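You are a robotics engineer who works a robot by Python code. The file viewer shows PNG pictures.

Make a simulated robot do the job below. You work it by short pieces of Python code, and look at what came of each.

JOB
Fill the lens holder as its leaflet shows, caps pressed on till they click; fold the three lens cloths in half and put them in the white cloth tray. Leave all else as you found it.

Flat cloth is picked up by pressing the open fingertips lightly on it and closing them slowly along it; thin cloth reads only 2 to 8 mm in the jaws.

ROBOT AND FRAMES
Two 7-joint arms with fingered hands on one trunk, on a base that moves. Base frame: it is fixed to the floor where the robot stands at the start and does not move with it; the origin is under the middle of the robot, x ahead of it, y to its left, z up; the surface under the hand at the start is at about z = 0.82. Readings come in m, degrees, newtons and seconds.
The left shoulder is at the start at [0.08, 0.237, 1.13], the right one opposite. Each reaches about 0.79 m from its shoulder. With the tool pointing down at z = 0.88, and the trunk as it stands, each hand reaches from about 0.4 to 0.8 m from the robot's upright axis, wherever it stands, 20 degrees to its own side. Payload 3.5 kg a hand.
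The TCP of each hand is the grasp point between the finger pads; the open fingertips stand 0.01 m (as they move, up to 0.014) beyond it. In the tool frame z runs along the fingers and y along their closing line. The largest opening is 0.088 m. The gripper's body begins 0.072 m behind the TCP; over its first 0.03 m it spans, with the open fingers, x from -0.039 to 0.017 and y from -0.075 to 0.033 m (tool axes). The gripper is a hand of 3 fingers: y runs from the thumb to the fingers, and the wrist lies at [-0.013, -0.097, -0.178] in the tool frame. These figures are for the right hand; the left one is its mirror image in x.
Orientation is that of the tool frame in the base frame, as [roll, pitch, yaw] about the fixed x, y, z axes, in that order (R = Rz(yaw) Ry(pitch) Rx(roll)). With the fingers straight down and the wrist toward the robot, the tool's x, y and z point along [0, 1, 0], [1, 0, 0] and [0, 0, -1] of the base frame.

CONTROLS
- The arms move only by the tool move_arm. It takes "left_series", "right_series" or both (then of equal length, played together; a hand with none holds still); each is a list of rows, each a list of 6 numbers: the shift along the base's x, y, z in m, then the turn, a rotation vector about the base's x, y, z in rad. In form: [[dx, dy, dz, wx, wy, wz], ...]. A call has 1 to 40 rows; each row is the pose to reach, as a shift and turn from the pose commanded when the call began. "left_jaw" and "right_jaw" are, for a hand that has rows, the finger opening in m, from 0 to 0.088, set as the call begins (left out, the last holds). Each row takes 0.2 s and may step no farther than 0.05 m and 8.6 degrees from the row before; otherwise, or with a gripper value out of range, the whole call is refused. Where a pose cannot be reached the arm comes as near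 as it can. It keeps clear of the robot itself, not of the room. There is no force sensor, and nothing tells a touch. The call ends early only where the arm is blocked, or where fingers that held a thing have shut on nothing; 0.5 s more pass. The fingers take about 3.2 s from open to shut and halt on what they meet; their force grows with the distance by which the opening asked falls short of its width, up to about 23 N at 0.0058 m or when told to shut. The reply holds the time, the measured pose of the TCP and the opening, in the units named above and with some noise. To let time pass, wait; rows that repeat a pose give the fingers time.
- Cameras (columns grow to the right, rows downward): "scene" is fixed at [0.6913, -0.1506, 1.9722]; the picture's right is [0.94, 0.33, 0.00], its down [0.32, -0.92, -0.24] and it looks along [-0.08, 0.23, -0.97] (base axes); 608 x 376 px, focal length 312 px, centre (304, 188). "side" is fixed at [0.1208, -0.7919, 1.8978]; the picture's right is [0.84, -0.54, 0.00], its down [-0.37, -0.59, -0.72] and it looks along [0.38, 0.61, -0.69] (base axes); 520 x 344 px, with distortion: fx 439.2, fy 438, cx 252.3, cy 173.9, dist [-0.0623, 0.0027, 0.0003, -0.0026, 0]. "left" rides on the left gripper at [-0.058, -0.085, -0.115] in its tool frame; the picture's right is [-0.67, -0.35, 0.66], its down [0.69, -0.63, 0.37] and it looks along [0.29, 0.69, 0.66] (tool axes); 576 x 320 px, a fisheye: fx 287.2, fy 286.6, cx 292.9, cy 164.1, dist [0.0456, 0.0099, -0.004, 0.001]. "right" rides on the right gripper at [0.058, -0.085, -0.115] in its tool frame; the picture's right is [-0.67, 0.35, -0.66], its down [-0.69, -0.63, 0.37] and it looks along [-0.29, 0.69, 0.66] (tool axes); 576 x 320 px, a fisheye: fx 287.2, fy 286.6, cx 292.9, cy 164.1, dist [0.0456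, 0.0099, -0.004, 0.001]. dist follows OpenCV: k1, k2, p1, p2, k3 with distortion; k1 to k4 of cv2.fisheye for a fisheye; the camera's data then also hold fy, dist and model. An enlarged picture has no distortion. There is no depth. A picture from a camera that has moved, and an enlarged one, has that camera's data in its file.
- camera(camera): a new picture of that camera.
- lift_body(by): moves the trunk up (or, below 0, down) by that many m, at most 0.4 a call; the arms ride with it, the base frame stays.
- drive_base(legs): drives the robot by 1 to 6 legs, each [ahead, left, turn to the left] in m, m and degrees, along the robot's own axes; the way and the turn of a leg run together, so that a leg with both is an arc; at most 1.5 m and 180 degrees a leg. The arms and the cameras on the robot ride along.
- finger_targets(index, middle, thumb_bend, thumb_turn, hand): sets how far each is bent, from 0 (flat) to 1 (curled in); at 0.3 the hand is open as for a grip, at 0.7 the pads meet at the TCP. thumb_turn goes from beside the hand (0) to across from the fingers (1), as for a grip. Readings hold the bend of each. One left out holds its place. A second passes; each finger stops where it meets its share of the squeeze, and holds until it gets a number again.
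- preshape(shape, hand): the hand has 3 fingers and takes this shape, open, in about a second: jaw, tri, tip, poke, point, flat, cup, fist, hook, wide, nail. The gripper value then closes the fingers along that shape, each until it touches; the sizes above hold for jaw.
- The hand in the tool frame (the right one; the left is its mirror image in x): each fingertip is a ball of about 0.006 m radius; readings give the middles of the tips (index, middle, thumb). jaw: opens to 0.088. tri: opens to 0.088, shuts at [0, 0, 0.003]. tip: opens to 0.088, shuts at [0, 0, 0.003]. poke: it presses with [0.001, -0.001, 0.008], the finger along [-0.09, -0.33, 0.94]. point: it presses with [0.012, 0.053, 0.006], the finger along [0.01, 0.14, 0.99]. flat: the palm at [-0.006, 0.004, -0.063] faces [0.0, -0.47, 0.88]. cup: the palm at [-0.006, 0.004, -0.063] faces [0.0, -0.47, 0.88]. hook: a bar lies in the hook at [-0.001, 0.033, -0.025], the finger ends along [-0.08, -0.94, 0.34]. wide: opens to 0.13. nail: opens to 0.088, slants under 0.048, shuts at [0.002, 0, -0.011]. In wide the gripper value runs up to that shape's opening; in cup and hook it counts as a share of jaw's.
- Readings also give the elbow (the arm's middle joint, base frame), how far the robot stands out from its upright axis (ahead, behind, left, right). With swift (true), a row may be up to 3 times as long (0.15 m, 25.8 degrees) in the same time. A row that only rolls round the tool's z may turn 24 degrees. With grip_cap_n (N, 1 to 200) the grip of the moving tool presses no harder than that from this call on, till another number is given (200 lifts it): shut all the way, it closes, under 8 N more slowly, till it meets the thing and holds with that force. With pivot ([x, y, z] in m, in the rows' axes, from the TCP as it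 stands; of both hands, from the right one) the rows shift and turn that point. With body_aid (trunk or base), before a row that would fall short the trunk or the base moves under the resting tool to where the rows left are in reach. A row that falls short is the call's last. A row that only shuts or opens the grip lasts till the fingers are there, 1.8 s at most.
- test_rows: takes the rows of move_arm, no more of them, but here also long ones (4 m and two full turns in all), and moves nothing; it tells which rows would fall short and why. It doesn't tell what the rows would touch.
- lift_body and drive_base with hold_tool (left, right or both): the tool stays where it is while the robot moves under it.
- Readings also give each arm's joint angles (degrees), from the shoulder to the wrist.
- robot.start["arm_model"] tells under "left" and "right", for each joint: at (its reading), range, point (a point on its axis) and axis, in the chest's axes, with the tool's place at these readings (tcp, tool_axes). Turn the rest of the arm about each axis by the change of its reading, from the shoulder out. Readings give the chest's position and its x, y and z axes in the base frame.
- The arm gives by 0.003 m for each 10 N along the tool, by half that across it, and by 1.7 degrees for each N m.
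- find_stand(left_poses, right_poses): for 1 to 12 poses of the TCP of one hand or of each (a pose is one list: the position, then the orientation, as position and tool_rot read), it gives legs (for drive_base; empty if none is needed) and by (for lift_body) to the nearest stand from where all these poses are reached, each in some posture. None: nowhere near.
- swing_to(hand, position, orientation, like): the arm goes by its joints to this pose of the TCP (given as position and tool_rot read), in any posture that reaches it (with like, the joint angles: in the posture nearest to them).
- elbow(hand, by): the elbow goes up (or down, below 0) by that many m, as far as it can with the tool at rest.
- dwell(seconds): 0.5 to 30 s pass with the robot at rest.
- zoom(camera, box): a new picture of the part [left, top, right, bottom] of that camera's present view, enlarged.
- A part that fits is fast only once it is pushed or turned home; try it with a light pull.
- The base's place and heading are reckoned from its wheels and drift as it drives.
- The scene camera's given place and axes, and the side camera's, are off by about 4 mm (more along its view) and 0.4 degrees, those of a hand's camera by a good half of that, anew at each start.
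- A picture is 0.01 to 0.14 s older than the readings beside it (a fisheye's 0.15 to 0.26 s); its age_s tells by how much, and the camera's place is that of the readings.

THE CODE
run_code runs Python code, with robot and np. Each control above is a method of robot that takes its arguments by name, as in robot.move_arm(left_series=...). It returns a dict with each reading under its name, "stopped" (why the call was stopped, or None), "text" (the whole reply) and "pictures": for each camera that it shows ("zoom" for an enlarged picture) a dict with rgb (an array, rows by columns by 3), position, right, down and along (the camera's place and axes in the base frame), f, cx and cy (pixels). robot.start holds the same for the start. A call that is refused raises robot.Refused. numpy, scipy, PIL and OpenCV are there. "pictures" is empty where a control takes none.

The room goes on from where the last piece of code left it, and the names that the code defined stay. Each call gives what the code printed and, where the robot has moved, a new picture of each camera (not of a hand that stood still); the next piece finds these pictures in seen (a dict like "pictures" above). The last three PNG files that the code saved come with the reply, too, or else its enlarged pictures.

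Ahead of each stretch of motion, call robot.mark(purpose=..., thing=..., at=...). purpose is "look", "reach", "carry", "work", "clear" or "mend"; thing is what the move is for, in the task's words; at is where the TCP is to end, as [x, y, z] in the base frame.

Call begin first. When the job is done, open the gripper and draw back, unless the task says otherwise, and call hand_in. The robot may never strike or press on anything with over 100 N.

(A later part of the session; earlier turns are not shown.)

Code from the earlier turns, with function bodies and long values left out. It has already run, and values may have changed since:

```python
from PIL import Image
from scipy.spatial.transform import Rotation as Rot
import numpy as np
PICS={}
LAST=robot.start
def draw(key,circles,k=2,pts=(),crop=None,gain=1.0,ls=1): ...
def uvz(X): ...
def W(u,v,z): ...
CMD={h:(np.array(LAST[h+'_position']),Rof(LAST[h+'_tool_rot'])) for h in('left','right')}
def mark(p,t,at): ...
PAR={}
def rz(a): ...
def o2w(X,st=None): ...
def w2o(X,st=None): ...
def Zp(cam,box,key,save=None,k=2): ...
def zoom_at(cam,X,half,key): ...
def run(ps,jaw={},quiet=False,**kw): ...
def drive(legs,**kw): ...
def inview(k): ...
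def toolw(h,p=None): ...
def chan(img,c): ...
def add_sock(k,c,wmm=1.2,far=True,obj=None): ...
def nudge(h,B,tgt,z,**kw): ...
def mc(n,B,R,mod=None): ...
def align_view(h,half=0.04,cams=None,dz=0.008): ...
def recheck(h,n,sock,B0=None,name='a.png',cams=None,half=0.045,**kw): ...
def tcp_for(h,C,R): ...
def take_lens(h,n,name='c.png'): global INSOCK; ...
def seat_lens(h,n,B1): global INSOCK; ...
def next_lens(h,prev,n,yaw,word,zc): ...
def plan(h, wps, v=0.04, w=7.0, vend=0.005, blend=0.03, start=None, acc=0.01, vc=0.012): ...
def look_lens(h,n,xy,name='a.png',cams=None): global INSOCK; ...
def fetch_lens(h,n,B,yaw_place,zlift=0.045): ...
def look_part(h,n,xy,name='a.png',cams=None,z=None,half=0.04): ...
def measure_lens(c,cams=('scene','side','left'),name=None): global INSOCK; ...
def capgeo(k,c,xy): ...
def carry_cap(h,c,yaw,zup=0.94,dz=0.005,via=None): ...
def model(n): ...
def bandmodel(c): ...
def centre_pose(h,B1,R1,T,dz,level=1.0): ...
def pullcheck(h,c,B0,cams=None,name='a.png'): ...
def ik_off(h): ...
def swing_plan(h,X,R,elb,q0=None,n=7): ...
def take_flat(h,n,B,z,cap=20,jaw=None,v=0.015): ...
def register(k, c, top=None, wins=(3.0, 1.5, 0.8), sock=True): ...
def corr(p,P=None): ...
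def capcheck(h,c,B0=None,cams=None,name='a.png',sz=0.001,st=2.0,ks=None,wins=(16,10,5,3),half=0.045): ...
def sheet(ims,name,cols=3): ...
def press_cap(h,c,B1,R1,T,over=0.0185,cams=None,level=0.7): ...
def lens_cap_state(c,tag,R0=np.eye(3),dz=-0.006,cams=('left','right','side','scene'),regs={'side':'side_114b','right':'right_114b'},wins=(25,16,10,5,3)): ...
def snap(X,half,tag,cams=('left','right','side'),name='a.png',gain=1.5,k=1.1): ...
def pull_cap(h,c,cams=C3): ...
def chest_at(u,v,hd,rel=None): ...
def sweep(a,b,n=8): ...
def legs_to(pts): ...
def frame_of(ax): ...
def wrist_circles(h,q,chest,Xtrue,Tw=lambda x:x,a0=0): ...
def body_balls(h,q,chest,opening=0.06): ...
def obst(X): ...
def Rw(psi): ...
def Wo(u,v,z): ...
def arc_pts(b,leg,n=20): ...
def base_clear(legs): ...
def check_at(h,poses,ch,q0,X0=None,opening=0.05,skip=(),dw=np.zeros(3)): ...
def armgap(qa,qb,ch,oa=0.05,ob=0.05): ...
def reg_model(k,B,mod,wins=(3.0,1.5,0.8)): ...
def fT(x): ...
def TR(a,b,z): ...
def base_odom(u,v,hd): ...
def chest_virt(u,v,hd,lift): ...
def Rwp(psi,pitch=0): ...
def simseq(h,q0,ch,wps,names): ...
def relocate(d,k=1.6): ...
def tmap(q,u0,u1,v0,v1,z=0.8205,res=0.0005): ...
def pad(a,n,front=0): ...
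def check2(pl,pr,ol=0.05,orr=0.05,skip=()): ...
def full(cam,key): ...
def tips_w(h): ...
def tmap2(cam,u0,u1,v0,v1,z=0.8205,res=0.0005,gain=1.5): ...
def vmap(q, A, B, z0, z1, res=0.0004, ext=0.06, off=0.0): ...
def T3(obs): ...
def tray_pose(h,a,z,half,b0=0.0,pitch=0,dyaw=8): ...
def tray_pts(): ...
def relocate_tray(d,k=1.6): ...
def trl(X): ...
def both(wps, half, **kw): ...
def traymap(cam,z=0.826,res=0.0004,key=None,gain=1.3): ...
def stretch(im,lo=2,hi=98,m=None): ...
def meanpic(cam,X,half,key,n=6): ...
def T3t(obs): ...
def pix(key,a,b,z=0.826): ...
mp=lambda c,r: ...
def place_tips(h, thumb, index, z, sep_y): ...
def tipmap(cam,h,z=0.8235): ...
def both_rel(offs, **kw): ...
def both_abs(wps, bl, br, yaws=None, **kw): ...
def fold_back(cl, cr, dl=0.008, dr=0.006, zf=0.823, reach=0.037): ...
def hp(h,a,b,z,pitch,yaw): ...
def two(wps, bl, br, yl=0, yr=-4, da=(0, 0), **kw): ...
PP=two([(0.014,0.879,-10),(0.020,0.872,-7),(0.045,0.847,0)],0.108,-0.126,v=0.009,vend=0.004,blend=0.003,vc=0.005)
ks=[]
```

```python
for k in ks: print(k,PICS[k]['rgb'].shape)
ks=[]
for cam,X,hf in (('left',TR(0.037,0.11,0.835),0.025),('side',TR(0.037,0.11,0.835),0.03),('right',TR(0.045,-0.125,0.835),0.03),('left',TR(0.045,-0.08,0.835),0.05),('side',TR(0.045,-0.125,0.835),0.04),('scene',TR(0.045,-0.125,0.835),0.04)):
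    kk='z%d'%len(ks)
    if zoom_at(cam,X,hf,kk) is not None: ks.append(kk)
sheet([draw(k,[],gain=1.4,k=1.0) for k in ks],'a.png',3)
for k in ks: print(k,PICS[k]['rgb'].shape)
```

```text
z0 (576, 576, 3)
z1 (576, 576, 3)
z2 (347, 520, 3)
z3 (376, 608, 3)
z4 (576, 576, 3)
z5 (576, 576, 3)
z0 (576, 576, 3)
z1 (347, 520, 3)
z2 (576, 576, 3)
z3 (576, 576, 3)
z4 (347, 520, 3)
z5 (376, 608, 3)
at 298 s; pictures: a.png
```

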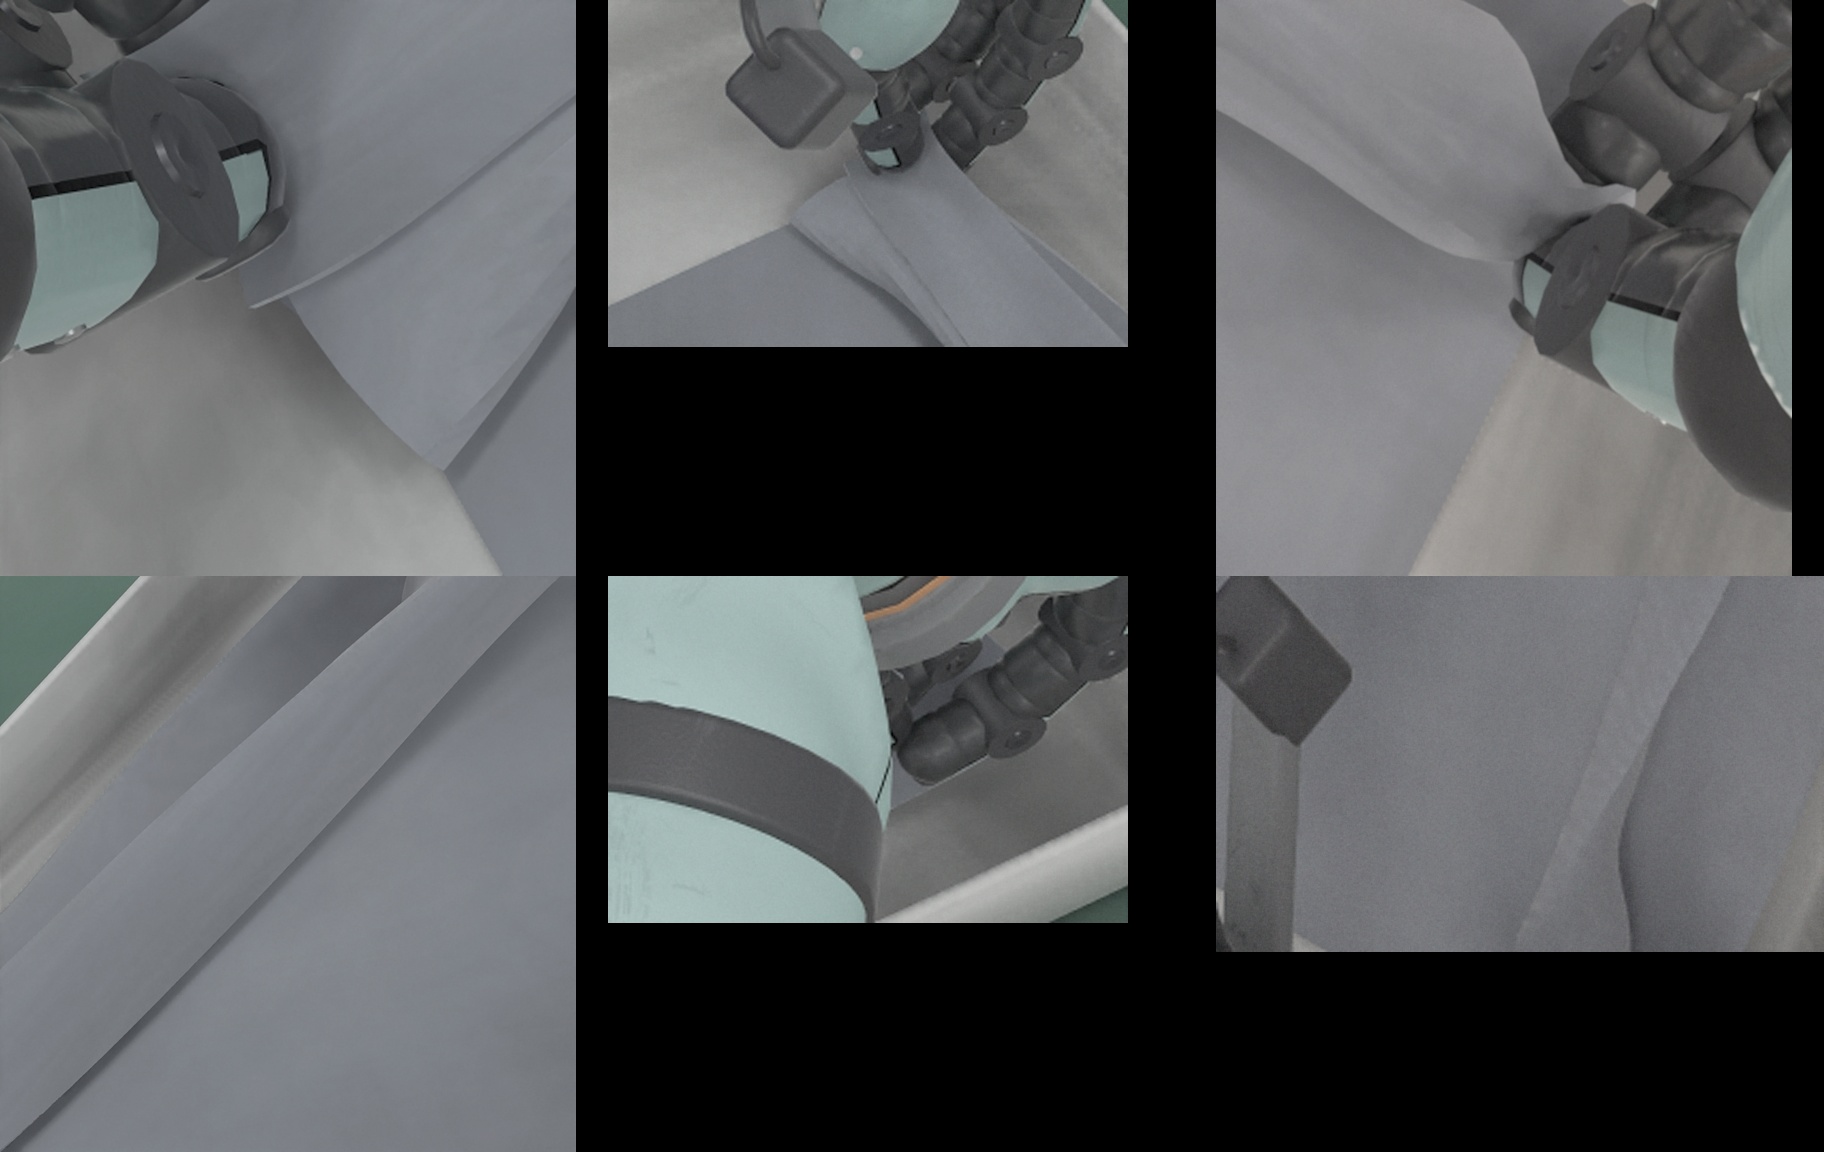

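```python
print(T3t([('z0',(252,306)),('z1',(240,175))]))
print(T3t([('z0',(443,470)),('z1',(183,222))]))
q=corr(PICS['z0']); print(trl(q['position']))
q=corr(PICS['z2']); print(trl(q['position']))
print(LAST['left_opening'],LAST['right_opening'])
```

```text
(array([0.0491, 0.1245, 0.8126]), [0.0011, 0.0011])
(array([0.0231, 0.1119, 0.8229]), [0.0009, 0.0009])
[-0.0408  0.0489  0.9633]
[-0.0332 -0.0654  0.9591]
0.0003 0.0046
at 298 s; pictures: none, as the robot has not moved
```

```python
PP=both_rel([(-0.03,0,0.878),(-0.09,0,0.888)],v=0.018,vend=0.006,blend=0.03,vc=0.02)
print(len(PP['left']),len(PP['right']))
mark('mend','grey lens cloth',TR(-0.045,-0.126,0.888))
run({h:PP[h]+[PP[h][-1]] for h in PP})
Image.fromarray(np.vstack([np.hstack([traymap(c,z=0.8245) for c in cc]) for cc in(('scene','side'),('left','right'))])).save('c.png')
ks=[]
for cam,X,hf in (('left',TR(-0.045,0.09,0.865),0.05),('right',TR(-0.045,-0.11,0.865),0.05),('side',TR(-0.03,0.09,0.85),0.08),('left',TR(-0.045,0.0,0.86),0.07),('right',TR(-0.045,-0.02,0.86),0.07),('scene',TR(0.0,-0.03,0.84),0.11)):
    kk='z%d'%len(ks)
    if zoom_at(cam,X,hf,kk) is not None: ks.append(kk)
sheet([draw(k,[],gain=1.4,k=1.0) for k in ks],'a.png',3)
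```

```text
8 8
left t 300.2 pos [ 0.7831 -0.232   0.8872] off mm [ 0.3 -0.2 -0.8] deg [-0.1  0.2 -0.1] open 0.0003 elbow [0.567, 0.039, 0.969] q [  96.   54.  -47.   95.   92. -111.   91.]
right t 300.2 pos [ 0.7468 -0.4629  0.8883] off mm [-0.6  0.2  0.3] deg [ 0.2 -0.1 -0.1] open 0.0046 elbow [0.467, -0.671, 1.005] q [ 107.   50.  -60.   92.   94. -107.  101.]
chest [0.1867, -0.2792, 0.9763] [0.1019, -0.2646, -9.1]
at 301 s; pictures: scene, right, left, side, c.png, a.png
```

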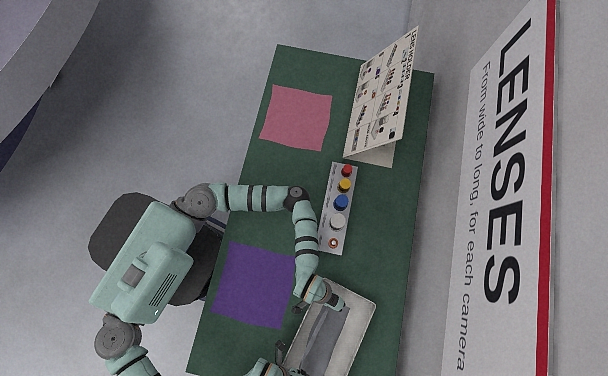

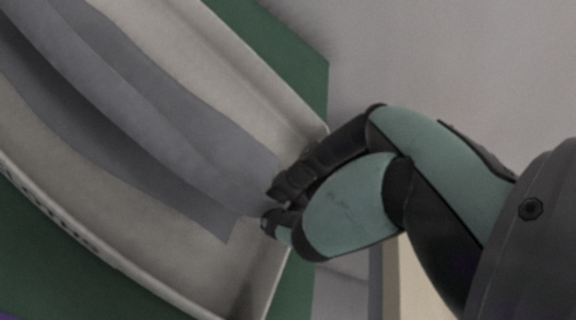

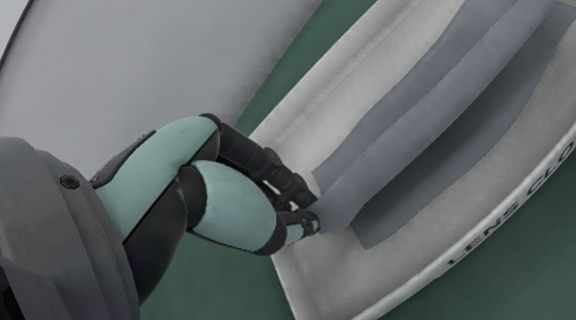

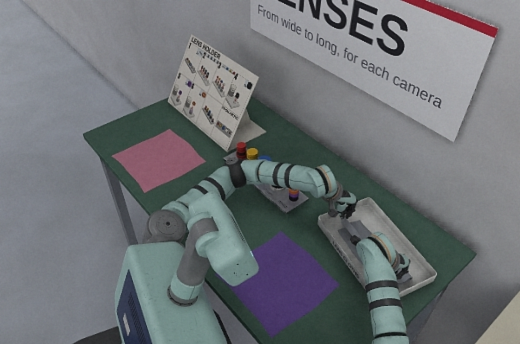

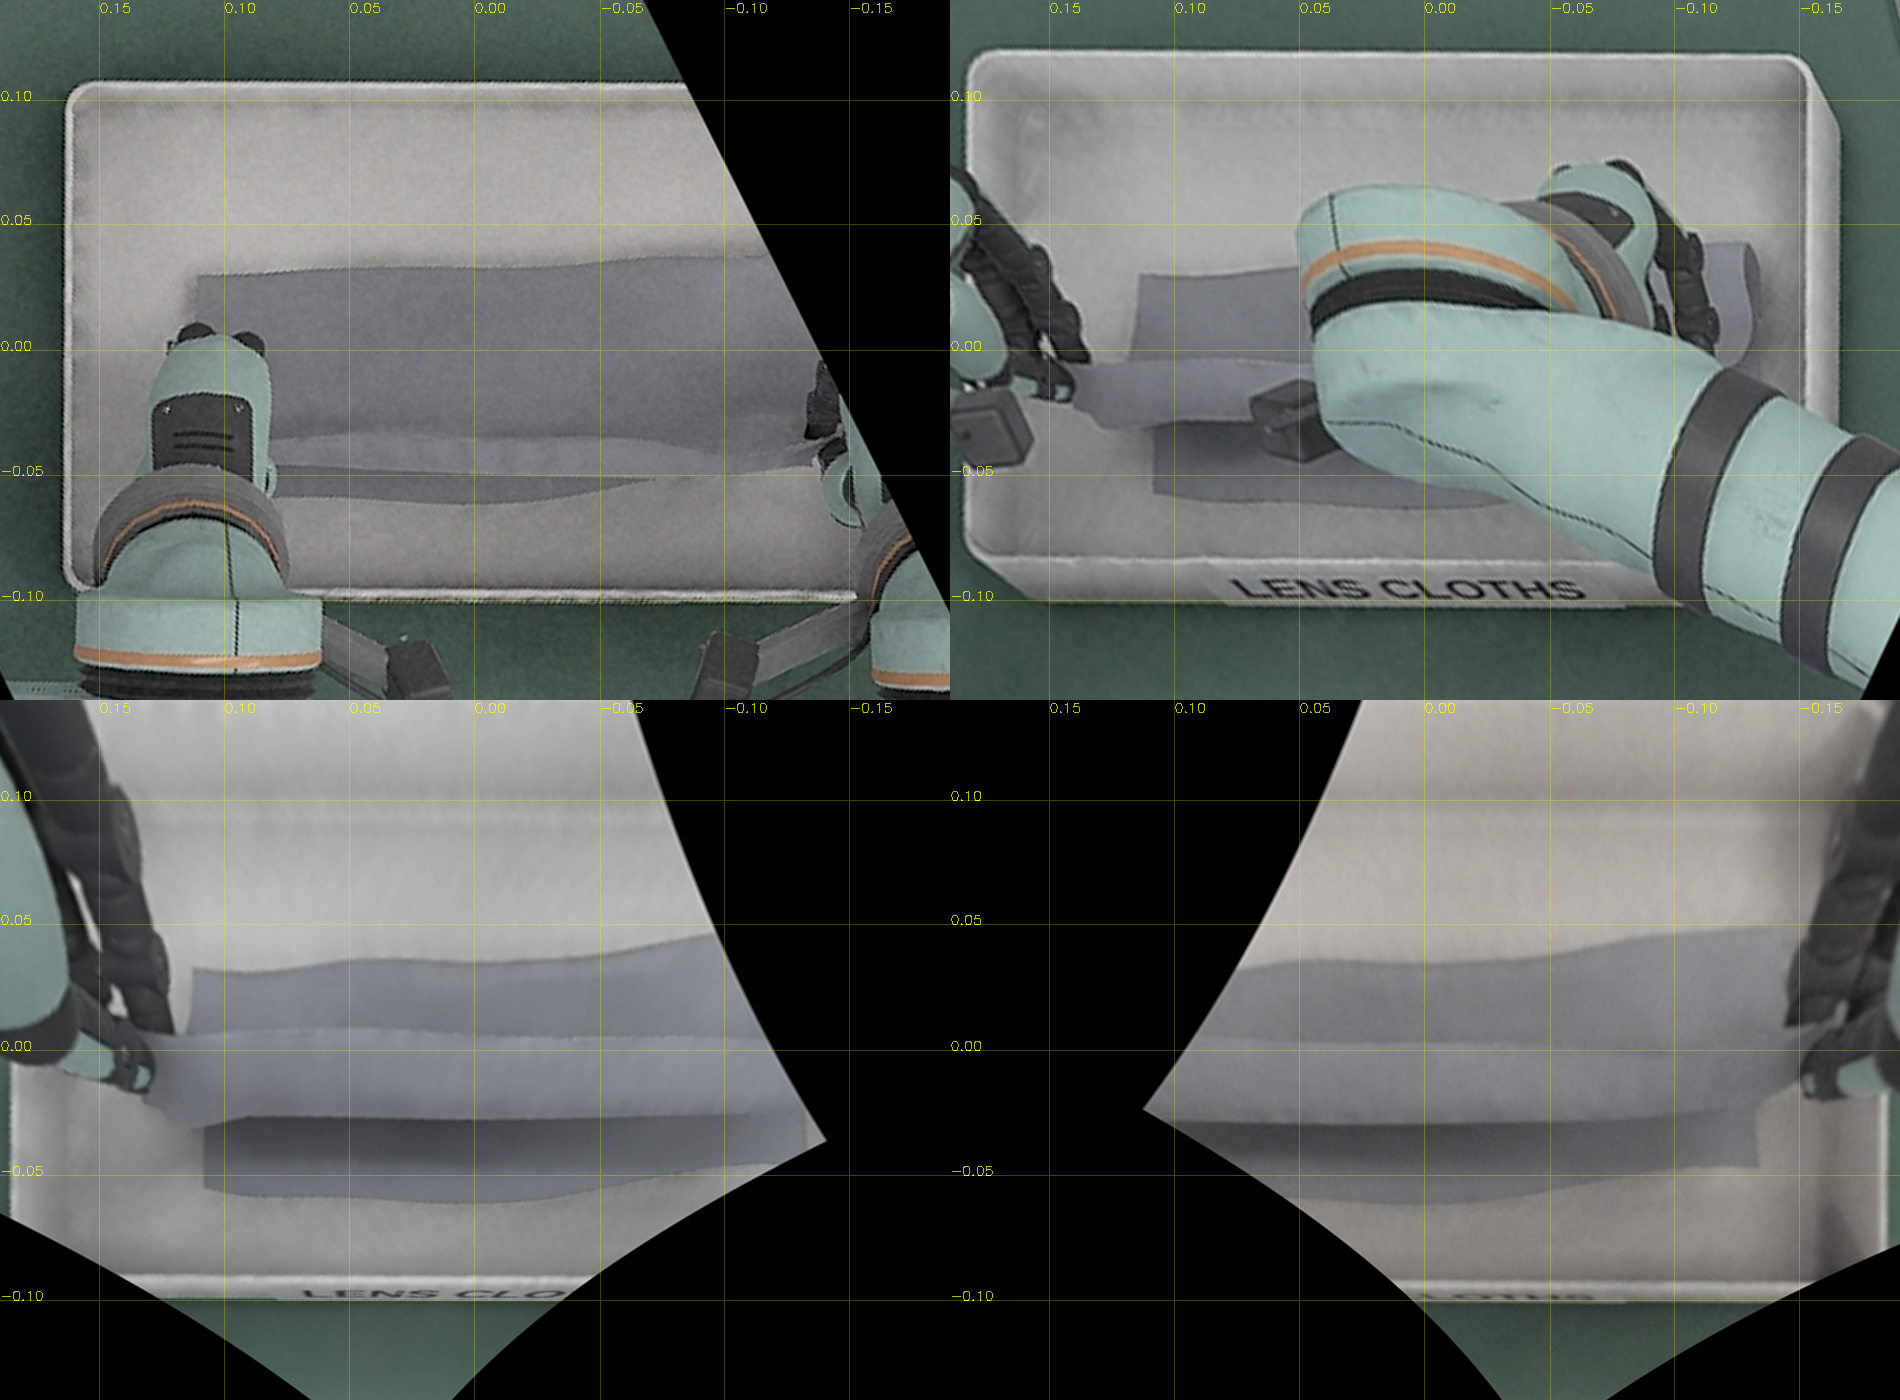

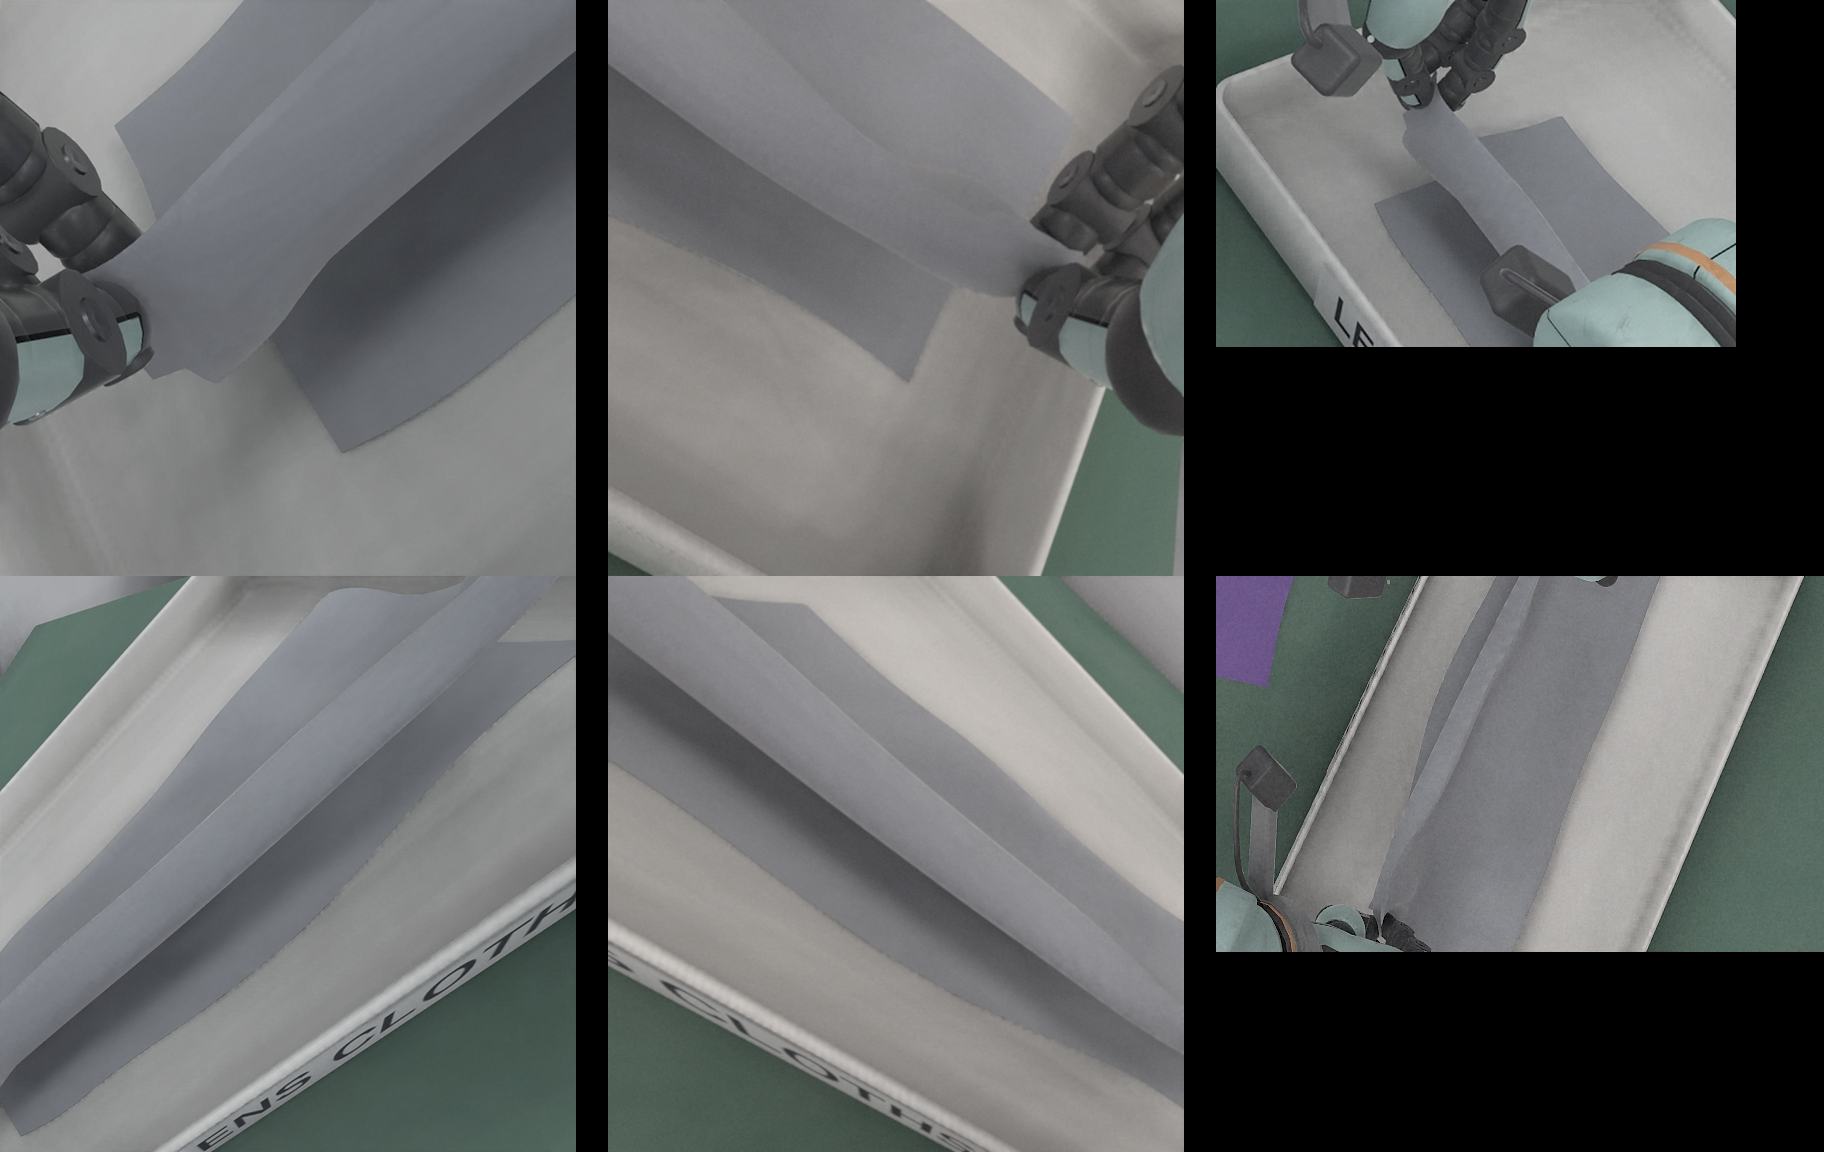

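```python
for h in('left','right'): print(h,uvz(o2w(CMD[h][0])), np.round(Rot.from_matrix(CMD[h][1]).as_euler('xyz',degrees=True),1))
print(LAST['robot x, y, heading'],LAST['stands out'],LAST['trunk travel left (down, up)'])
```

```text
left [ 0.7804 -0.3127  0.888 ] [-180.     0.    81.3]
right [ 0.7229 -0.5395  0.888 ] [180.    0.   77.3]
[0.1019, -0.2646, -9.1] [0.71, 0.26, 0.45, 0.41] [-0.073, 0.381]
at 301 s; pictures: none, as the robot has not moved
```

```python
bm=trl(o2w((CMD['left'][0]+CMD['right'][0])/2)); print(bm)
for pit in (0,15):
    PP=both([(-0.06,1.0,0,bm[1]),(-0.085,1.07,pit*.6,bm[1]),(-0.20,1.065,pit,bm[1])],0.117,v=0.03,vend=0.006,blend=0.05,vc=0.02)
    print(len(PP['left'])); check2(PP['left'],PP['right'],0.0,0.0)
b=LAST['robot x, y, heading']; Xm=(PP['left'][-1][0]+PP['right'][-1][0])/2
print(rz(-np.radians(b[2]))@(Xm-[b[0],b[1],0]), rz(-np.radians(b[2]))@(PP['left'][-1][0]-PP['right'][-1][0]))
lg=legs_to([(-0.06,-0.03,0)]); print(lg); base_clear(lg)
```

```text
[-0.045 -0.009  0.888]
15
left end [ 129.   69.  -55.  111.  138. -132.  118.] {}
right end [ 138.   63.  -66.  108.  136. -128.  124.] {}
max j4 111.0 108.0 max j7 118.0 124.0 gap (0.061, 'cam', 'cam', 0)
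every row is in reach
15
left end [ 125.   72.  -50.  123.  123. -129.  122.] {}
right end [ 136.   65.  -63.  120.  122. -126.  130.] {}
max j4 123.0 120.0 max j7 122.0 130.0 gap (0.061, 'cam', 'cam', 0)
every row is in reach
[0.5129 0.022  1.065 ] [-0.0016  0.234   0.    ]
[[-0.19054789479936785, 0.22819109775988594, 14.616965790538236]]
[-0.06 -0.03  0.  ] 0.0 0.0898146402136544
at 301 s; pictures: scene, side
```

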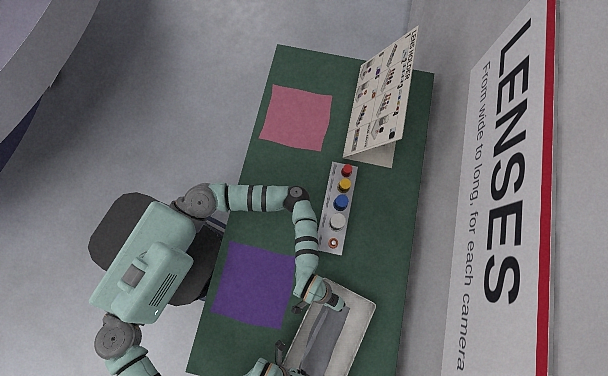

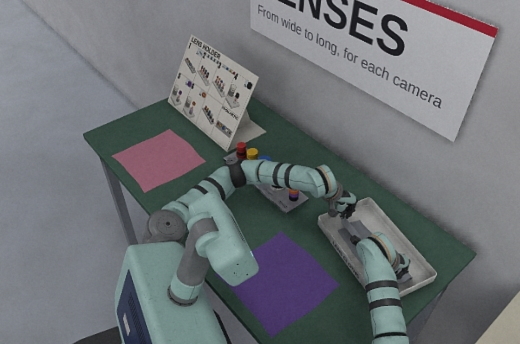

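```python
PP=both([(-0.06,1.0,0,bm[1]),(-0.085,1.072,6,bm[1]),(-0.23,1.06,10,bm[1]-0.01)],0.117,v=0.028,vend=0.006,blend=0.05,vc=0.02)
check2(PP['left'],PP['right'],0.0,0.0)
mark('mend','grey lens cloth',o2w(PP['right'][-1][0]))
run({h:PP[h]+[PP[h][-1]] for h in PP})
Xm=o2w((CMD['left'][0]+CMD['right'][0])/2)
ks=[]
for cam,X,hf in (('left',Xm-[0,0,0.08],0.14),('right',Xm-[0,0,0.08],0.14),('side',Xm-[0,0,0.1],0.16)):
    kk='z%d'%len(ks)
    if zoom_at(cam,X,hf,kk) is not None: ks.append(kk)
sheet([draw(k,[],gain=1.4,k=1.0) for k in ks],'a.png',3)
```

```text
left end [ 131.   72.  -54.  124.  132. -130.  127.] {}
right end [ 139.   68.  -64.  122.  131. -126.  132.] {}
max j4 124.0 122.0 max j7 127.0 132.0 gap (0.061, 'cam', 'cam', 0)
every row is in reach
left t 305.1 pos [ 0.5991 -0.2138  1.0595] off mm [ 0.7 -0.1 -0.5] deg [0.1 0.3 0. ] open 0.0007 elbow [0.506, 0.086, 1.123] q [ 131.   72.  -54.  124.  132. -130.  127.]
right t 305.1 pos [ 0.5628 -0.4446  1.0603] off mm [-0.2  0.4  0.3] deg [ 0.2  0.3 -0.1] open 0.0046 elbow [0.376, -0.704, 1.153] q [ 141.   69.  -66.  122.  131. -125.  131.]
chest [0.1859, -0.2791, 0.9757] [0.1019, -0.2646, -9.1]
at 306 s; pictures: scene, right, left, side, a.png
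```

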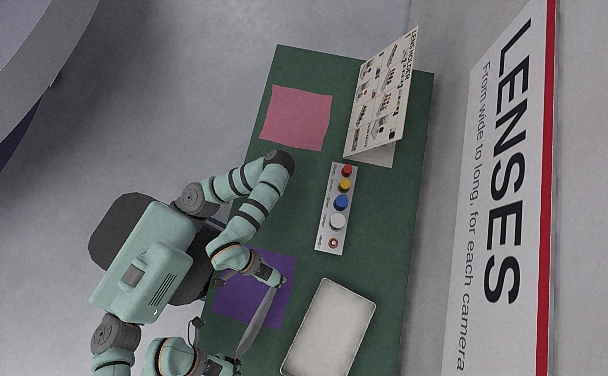

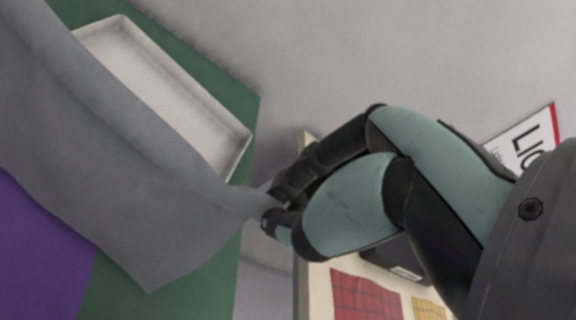

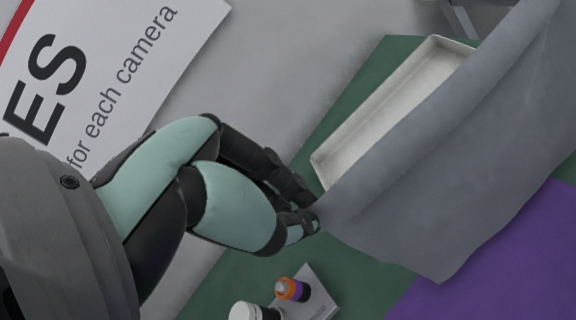

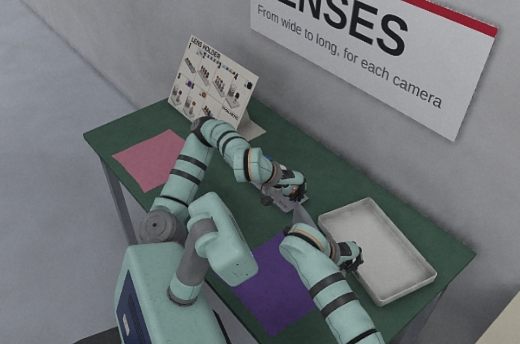

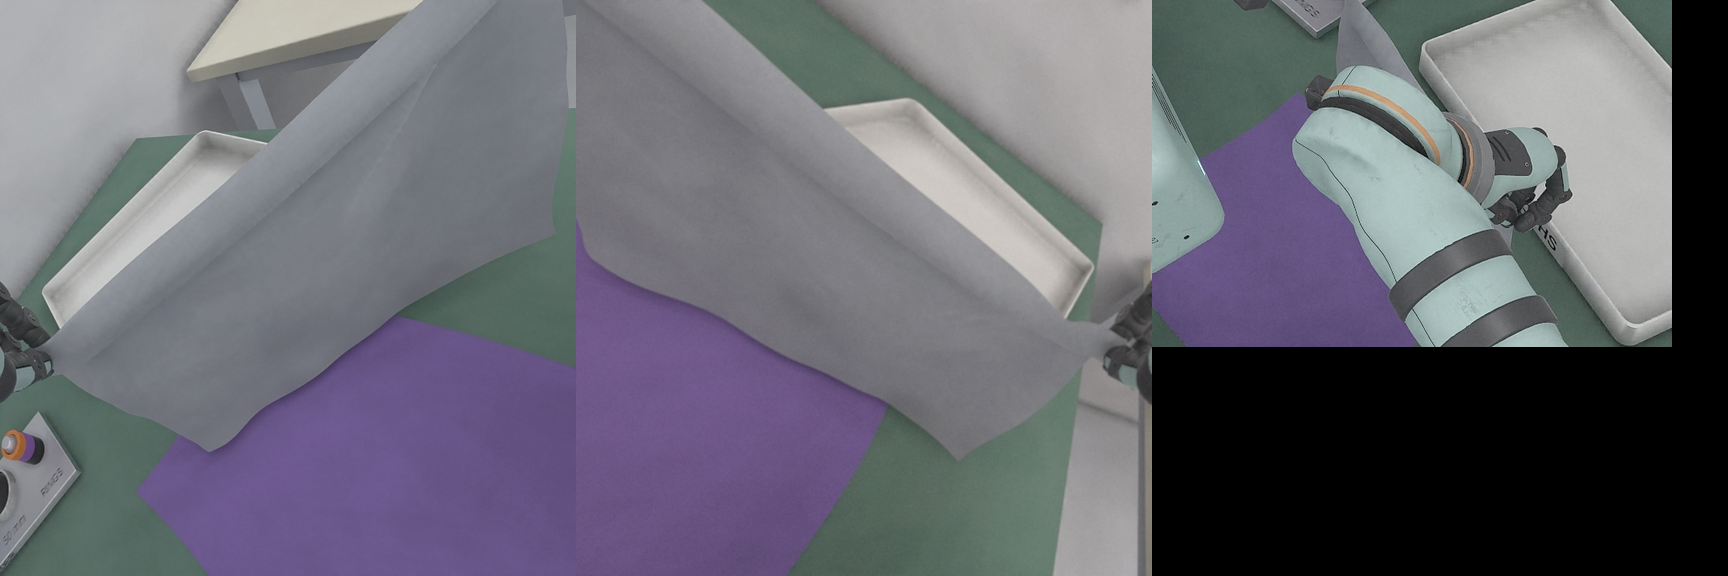

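```python
print(T3([('z0',(211,451)),('z1',(12,256))]))
print(T3([('z0',(554,236)),('z1',(382,461))]))
for h in('left','right'): print(h,uvz(o2w(CMD[h][0])))
ks=[]
for cam,X,hf in (('left',o2w(CMD['left'][0])-[0,0.03,0.03],0.06),('right',o2w(CMD['right'][0])-[0,-0.03,0.03],0.06),('left',o2w(CMD['right'][0])-[0,-0.02,0.03],0.06),('right',o2w(CMD['left'][0])-[0,0.02,0.03],0.06),('scene',Xm-[0,0,0.08],0.16)):
    kk='y%d'%len(ks)
    if zoom_at(cam,X,hf,kk) is not None: ks.append(kk)
sheet([draw(k,[],gain=1.4,k=1.0) for k in ks],'a.png',3)
```

```text
(array([ 0.594, -0.281,  0.862]), [0.0003, 0.0003])
(array([ 0.533, -0.51 ,  0.856]), [0.0002, 0.0002])
left [ 0.5986 -0.2769  1.06  ]
right [ 0.5411 -0.5037  1.06  ]
at 306 s; pictures: a.png
```

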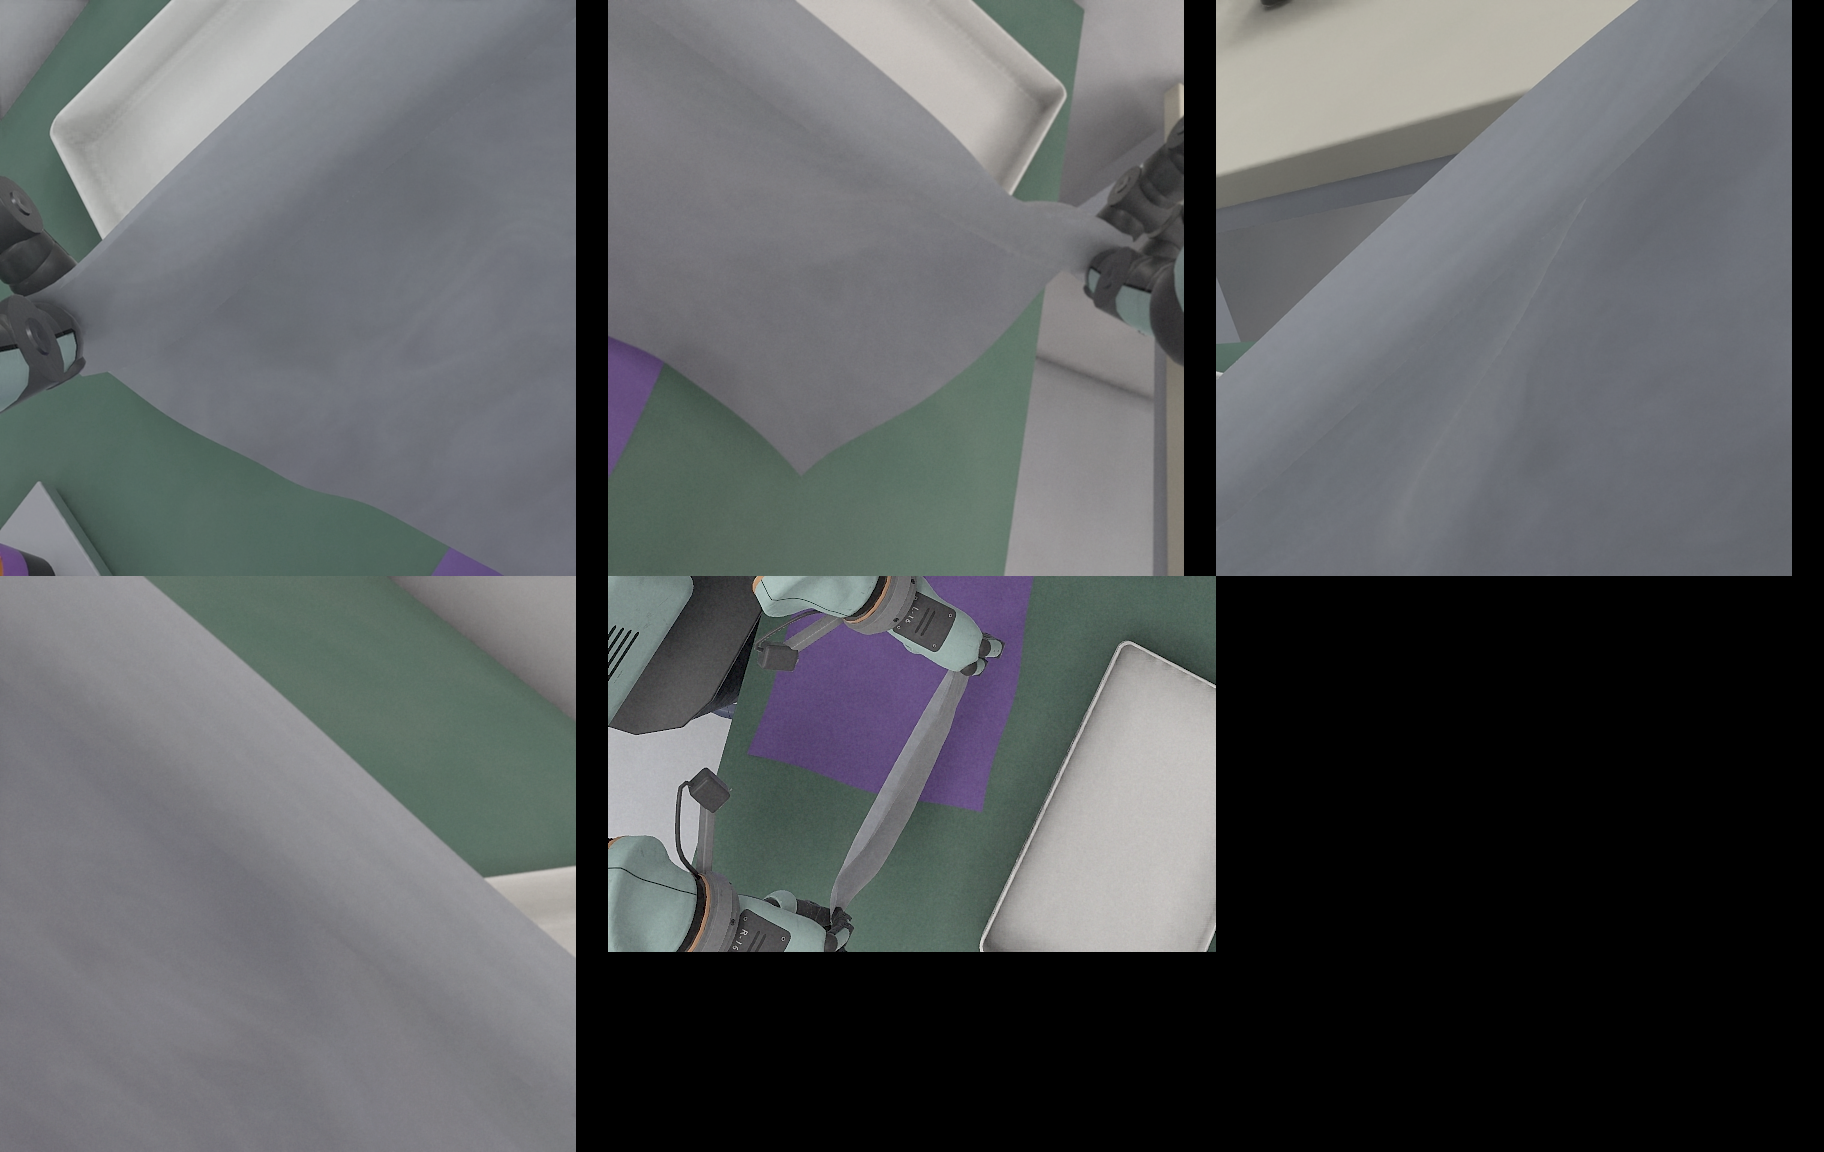

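```python
lg=legs_to([(-0.07,-0.045,0)]); print(lg); base_clear(lg)
mark('mend','grey lens cloth',W(0.413,-0.15,1.06))
drive(lg); robot.dwell(seconds=0.5)
for h in('left','right'): print(h,uvz(o2w(CMD[h][0])))
for c in('left','right'): full(c,c+'_s6')
Zp('scene',[270,120,400,290],'scene_s6'); Zp('side',[160,110,380,290],'side_s6')
kk=['left_s6','right_s6','scene_s6','side_s6']
for k in kk: print(k,inview(k))
sheet([draw(k,[],k=1.6,gain=1.3,pts=[PAR['p_'+n] for n in inview(k) if n[0] in 'UKHP']+tray_pts()) for k in kk],'a.png',2)
```

```text
[[-0.19858024349214295, 0.21199696930065892, 14.616965790538236]]
[-0.07  -0.045  0.   ] 0.0 0.0898146402136544
left t 308.0 pos [0.3795 0.1297 1.0604] off mm [0. 0. 0.] deg [0. 0. 0.] open 0.0007 elbow [0.215, 0.396, 1.124] q [ 131.   72.  -54.  124.  132. -130.  127.]
right t 308.0 pos [ 0.4023 -0.1033  1.0608] off mm [0. 0. 0.] deg [0. 0. 0.] open 0.0046 elbow [0.287, -0.402, 1.153] q [ 141.   69.  -66.  122.  130. -125.  131.]
chest [-0.004, -0.0366, 0.9758] [-0.0884, -0.0429, 5.4]
left [0.4138 0.0859 1.0604]
right [ 0.4141 -0.1482  1.0608]
left_s6 {'G1': [922.0, 178.0], 'G4': [697.0, 385.0], 'H1': [900.0, 111.0], 'H2': [834.0, 85.0], 'H3': [601.0, 319.0], 'H4': [628.0, 379.0], 'K1': [625.0, 451.0], 'K2': [461.0, 592.0], 'PT': [807.0, 78.0], 'U1': [979.0, 112.0], 'BL': [384.0, 582.0]}
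right_s6 {'G1': [382.0, 321.0], 'G2': [172.0, 597.0], 'G4': [160.0, 107.0], 'H1': [456.0, 302.0], 'H2': [491.0, 246.0], 'H3': [245.0, 18.0], 'H4': [172.0, 41.0], 'K1': [93.0, 43.0], 'PT': [486.0, 209.0], 'U1': [457.0, 378.0], 'U2': [653.0, 531.0]}
scene_s6 {'G1': [454.0, 509.0], 'G2': [163.0, 431.0], 'G3': [248.0, 159.0], 'G4': [525.0, 229.0], 'H1': [516.0, 572.0], 'H2': [637.0, 599.0], 'H3': [709.0, 207.0], 'H4': [597.0, 184.0], 'K1': [543.0, 136.0], 'K4': [266.0, 82.0], 'PT': [602.0, 542.0], 'U1': [438.0, 603.0], 'U4': [140.0, 533.0]}
side_s6 {'G1': [495.0, 410.0], 'G2': [237.0, 559.0], 'G3': [83.0, 368.0], 'G4': [327.0, 246.0], 'H1': [581.0, 393.0], 'H2': [666.0, 338.0], 'H3': [421.0, 141.0], 'H4': [340.0, 184.0], 'K1': [271.0, 197.0], 'K2': [129.0, 74.0], 'K4': [38.0, 321.0], 'PT': [610.0, 295.0], 'U1': [560.0, 464.0], 'U2': [787.0, 670.0], 'U4': [307.0, 631.0]}
at 310 s; pictures: scene, right, left, side, a.png
```

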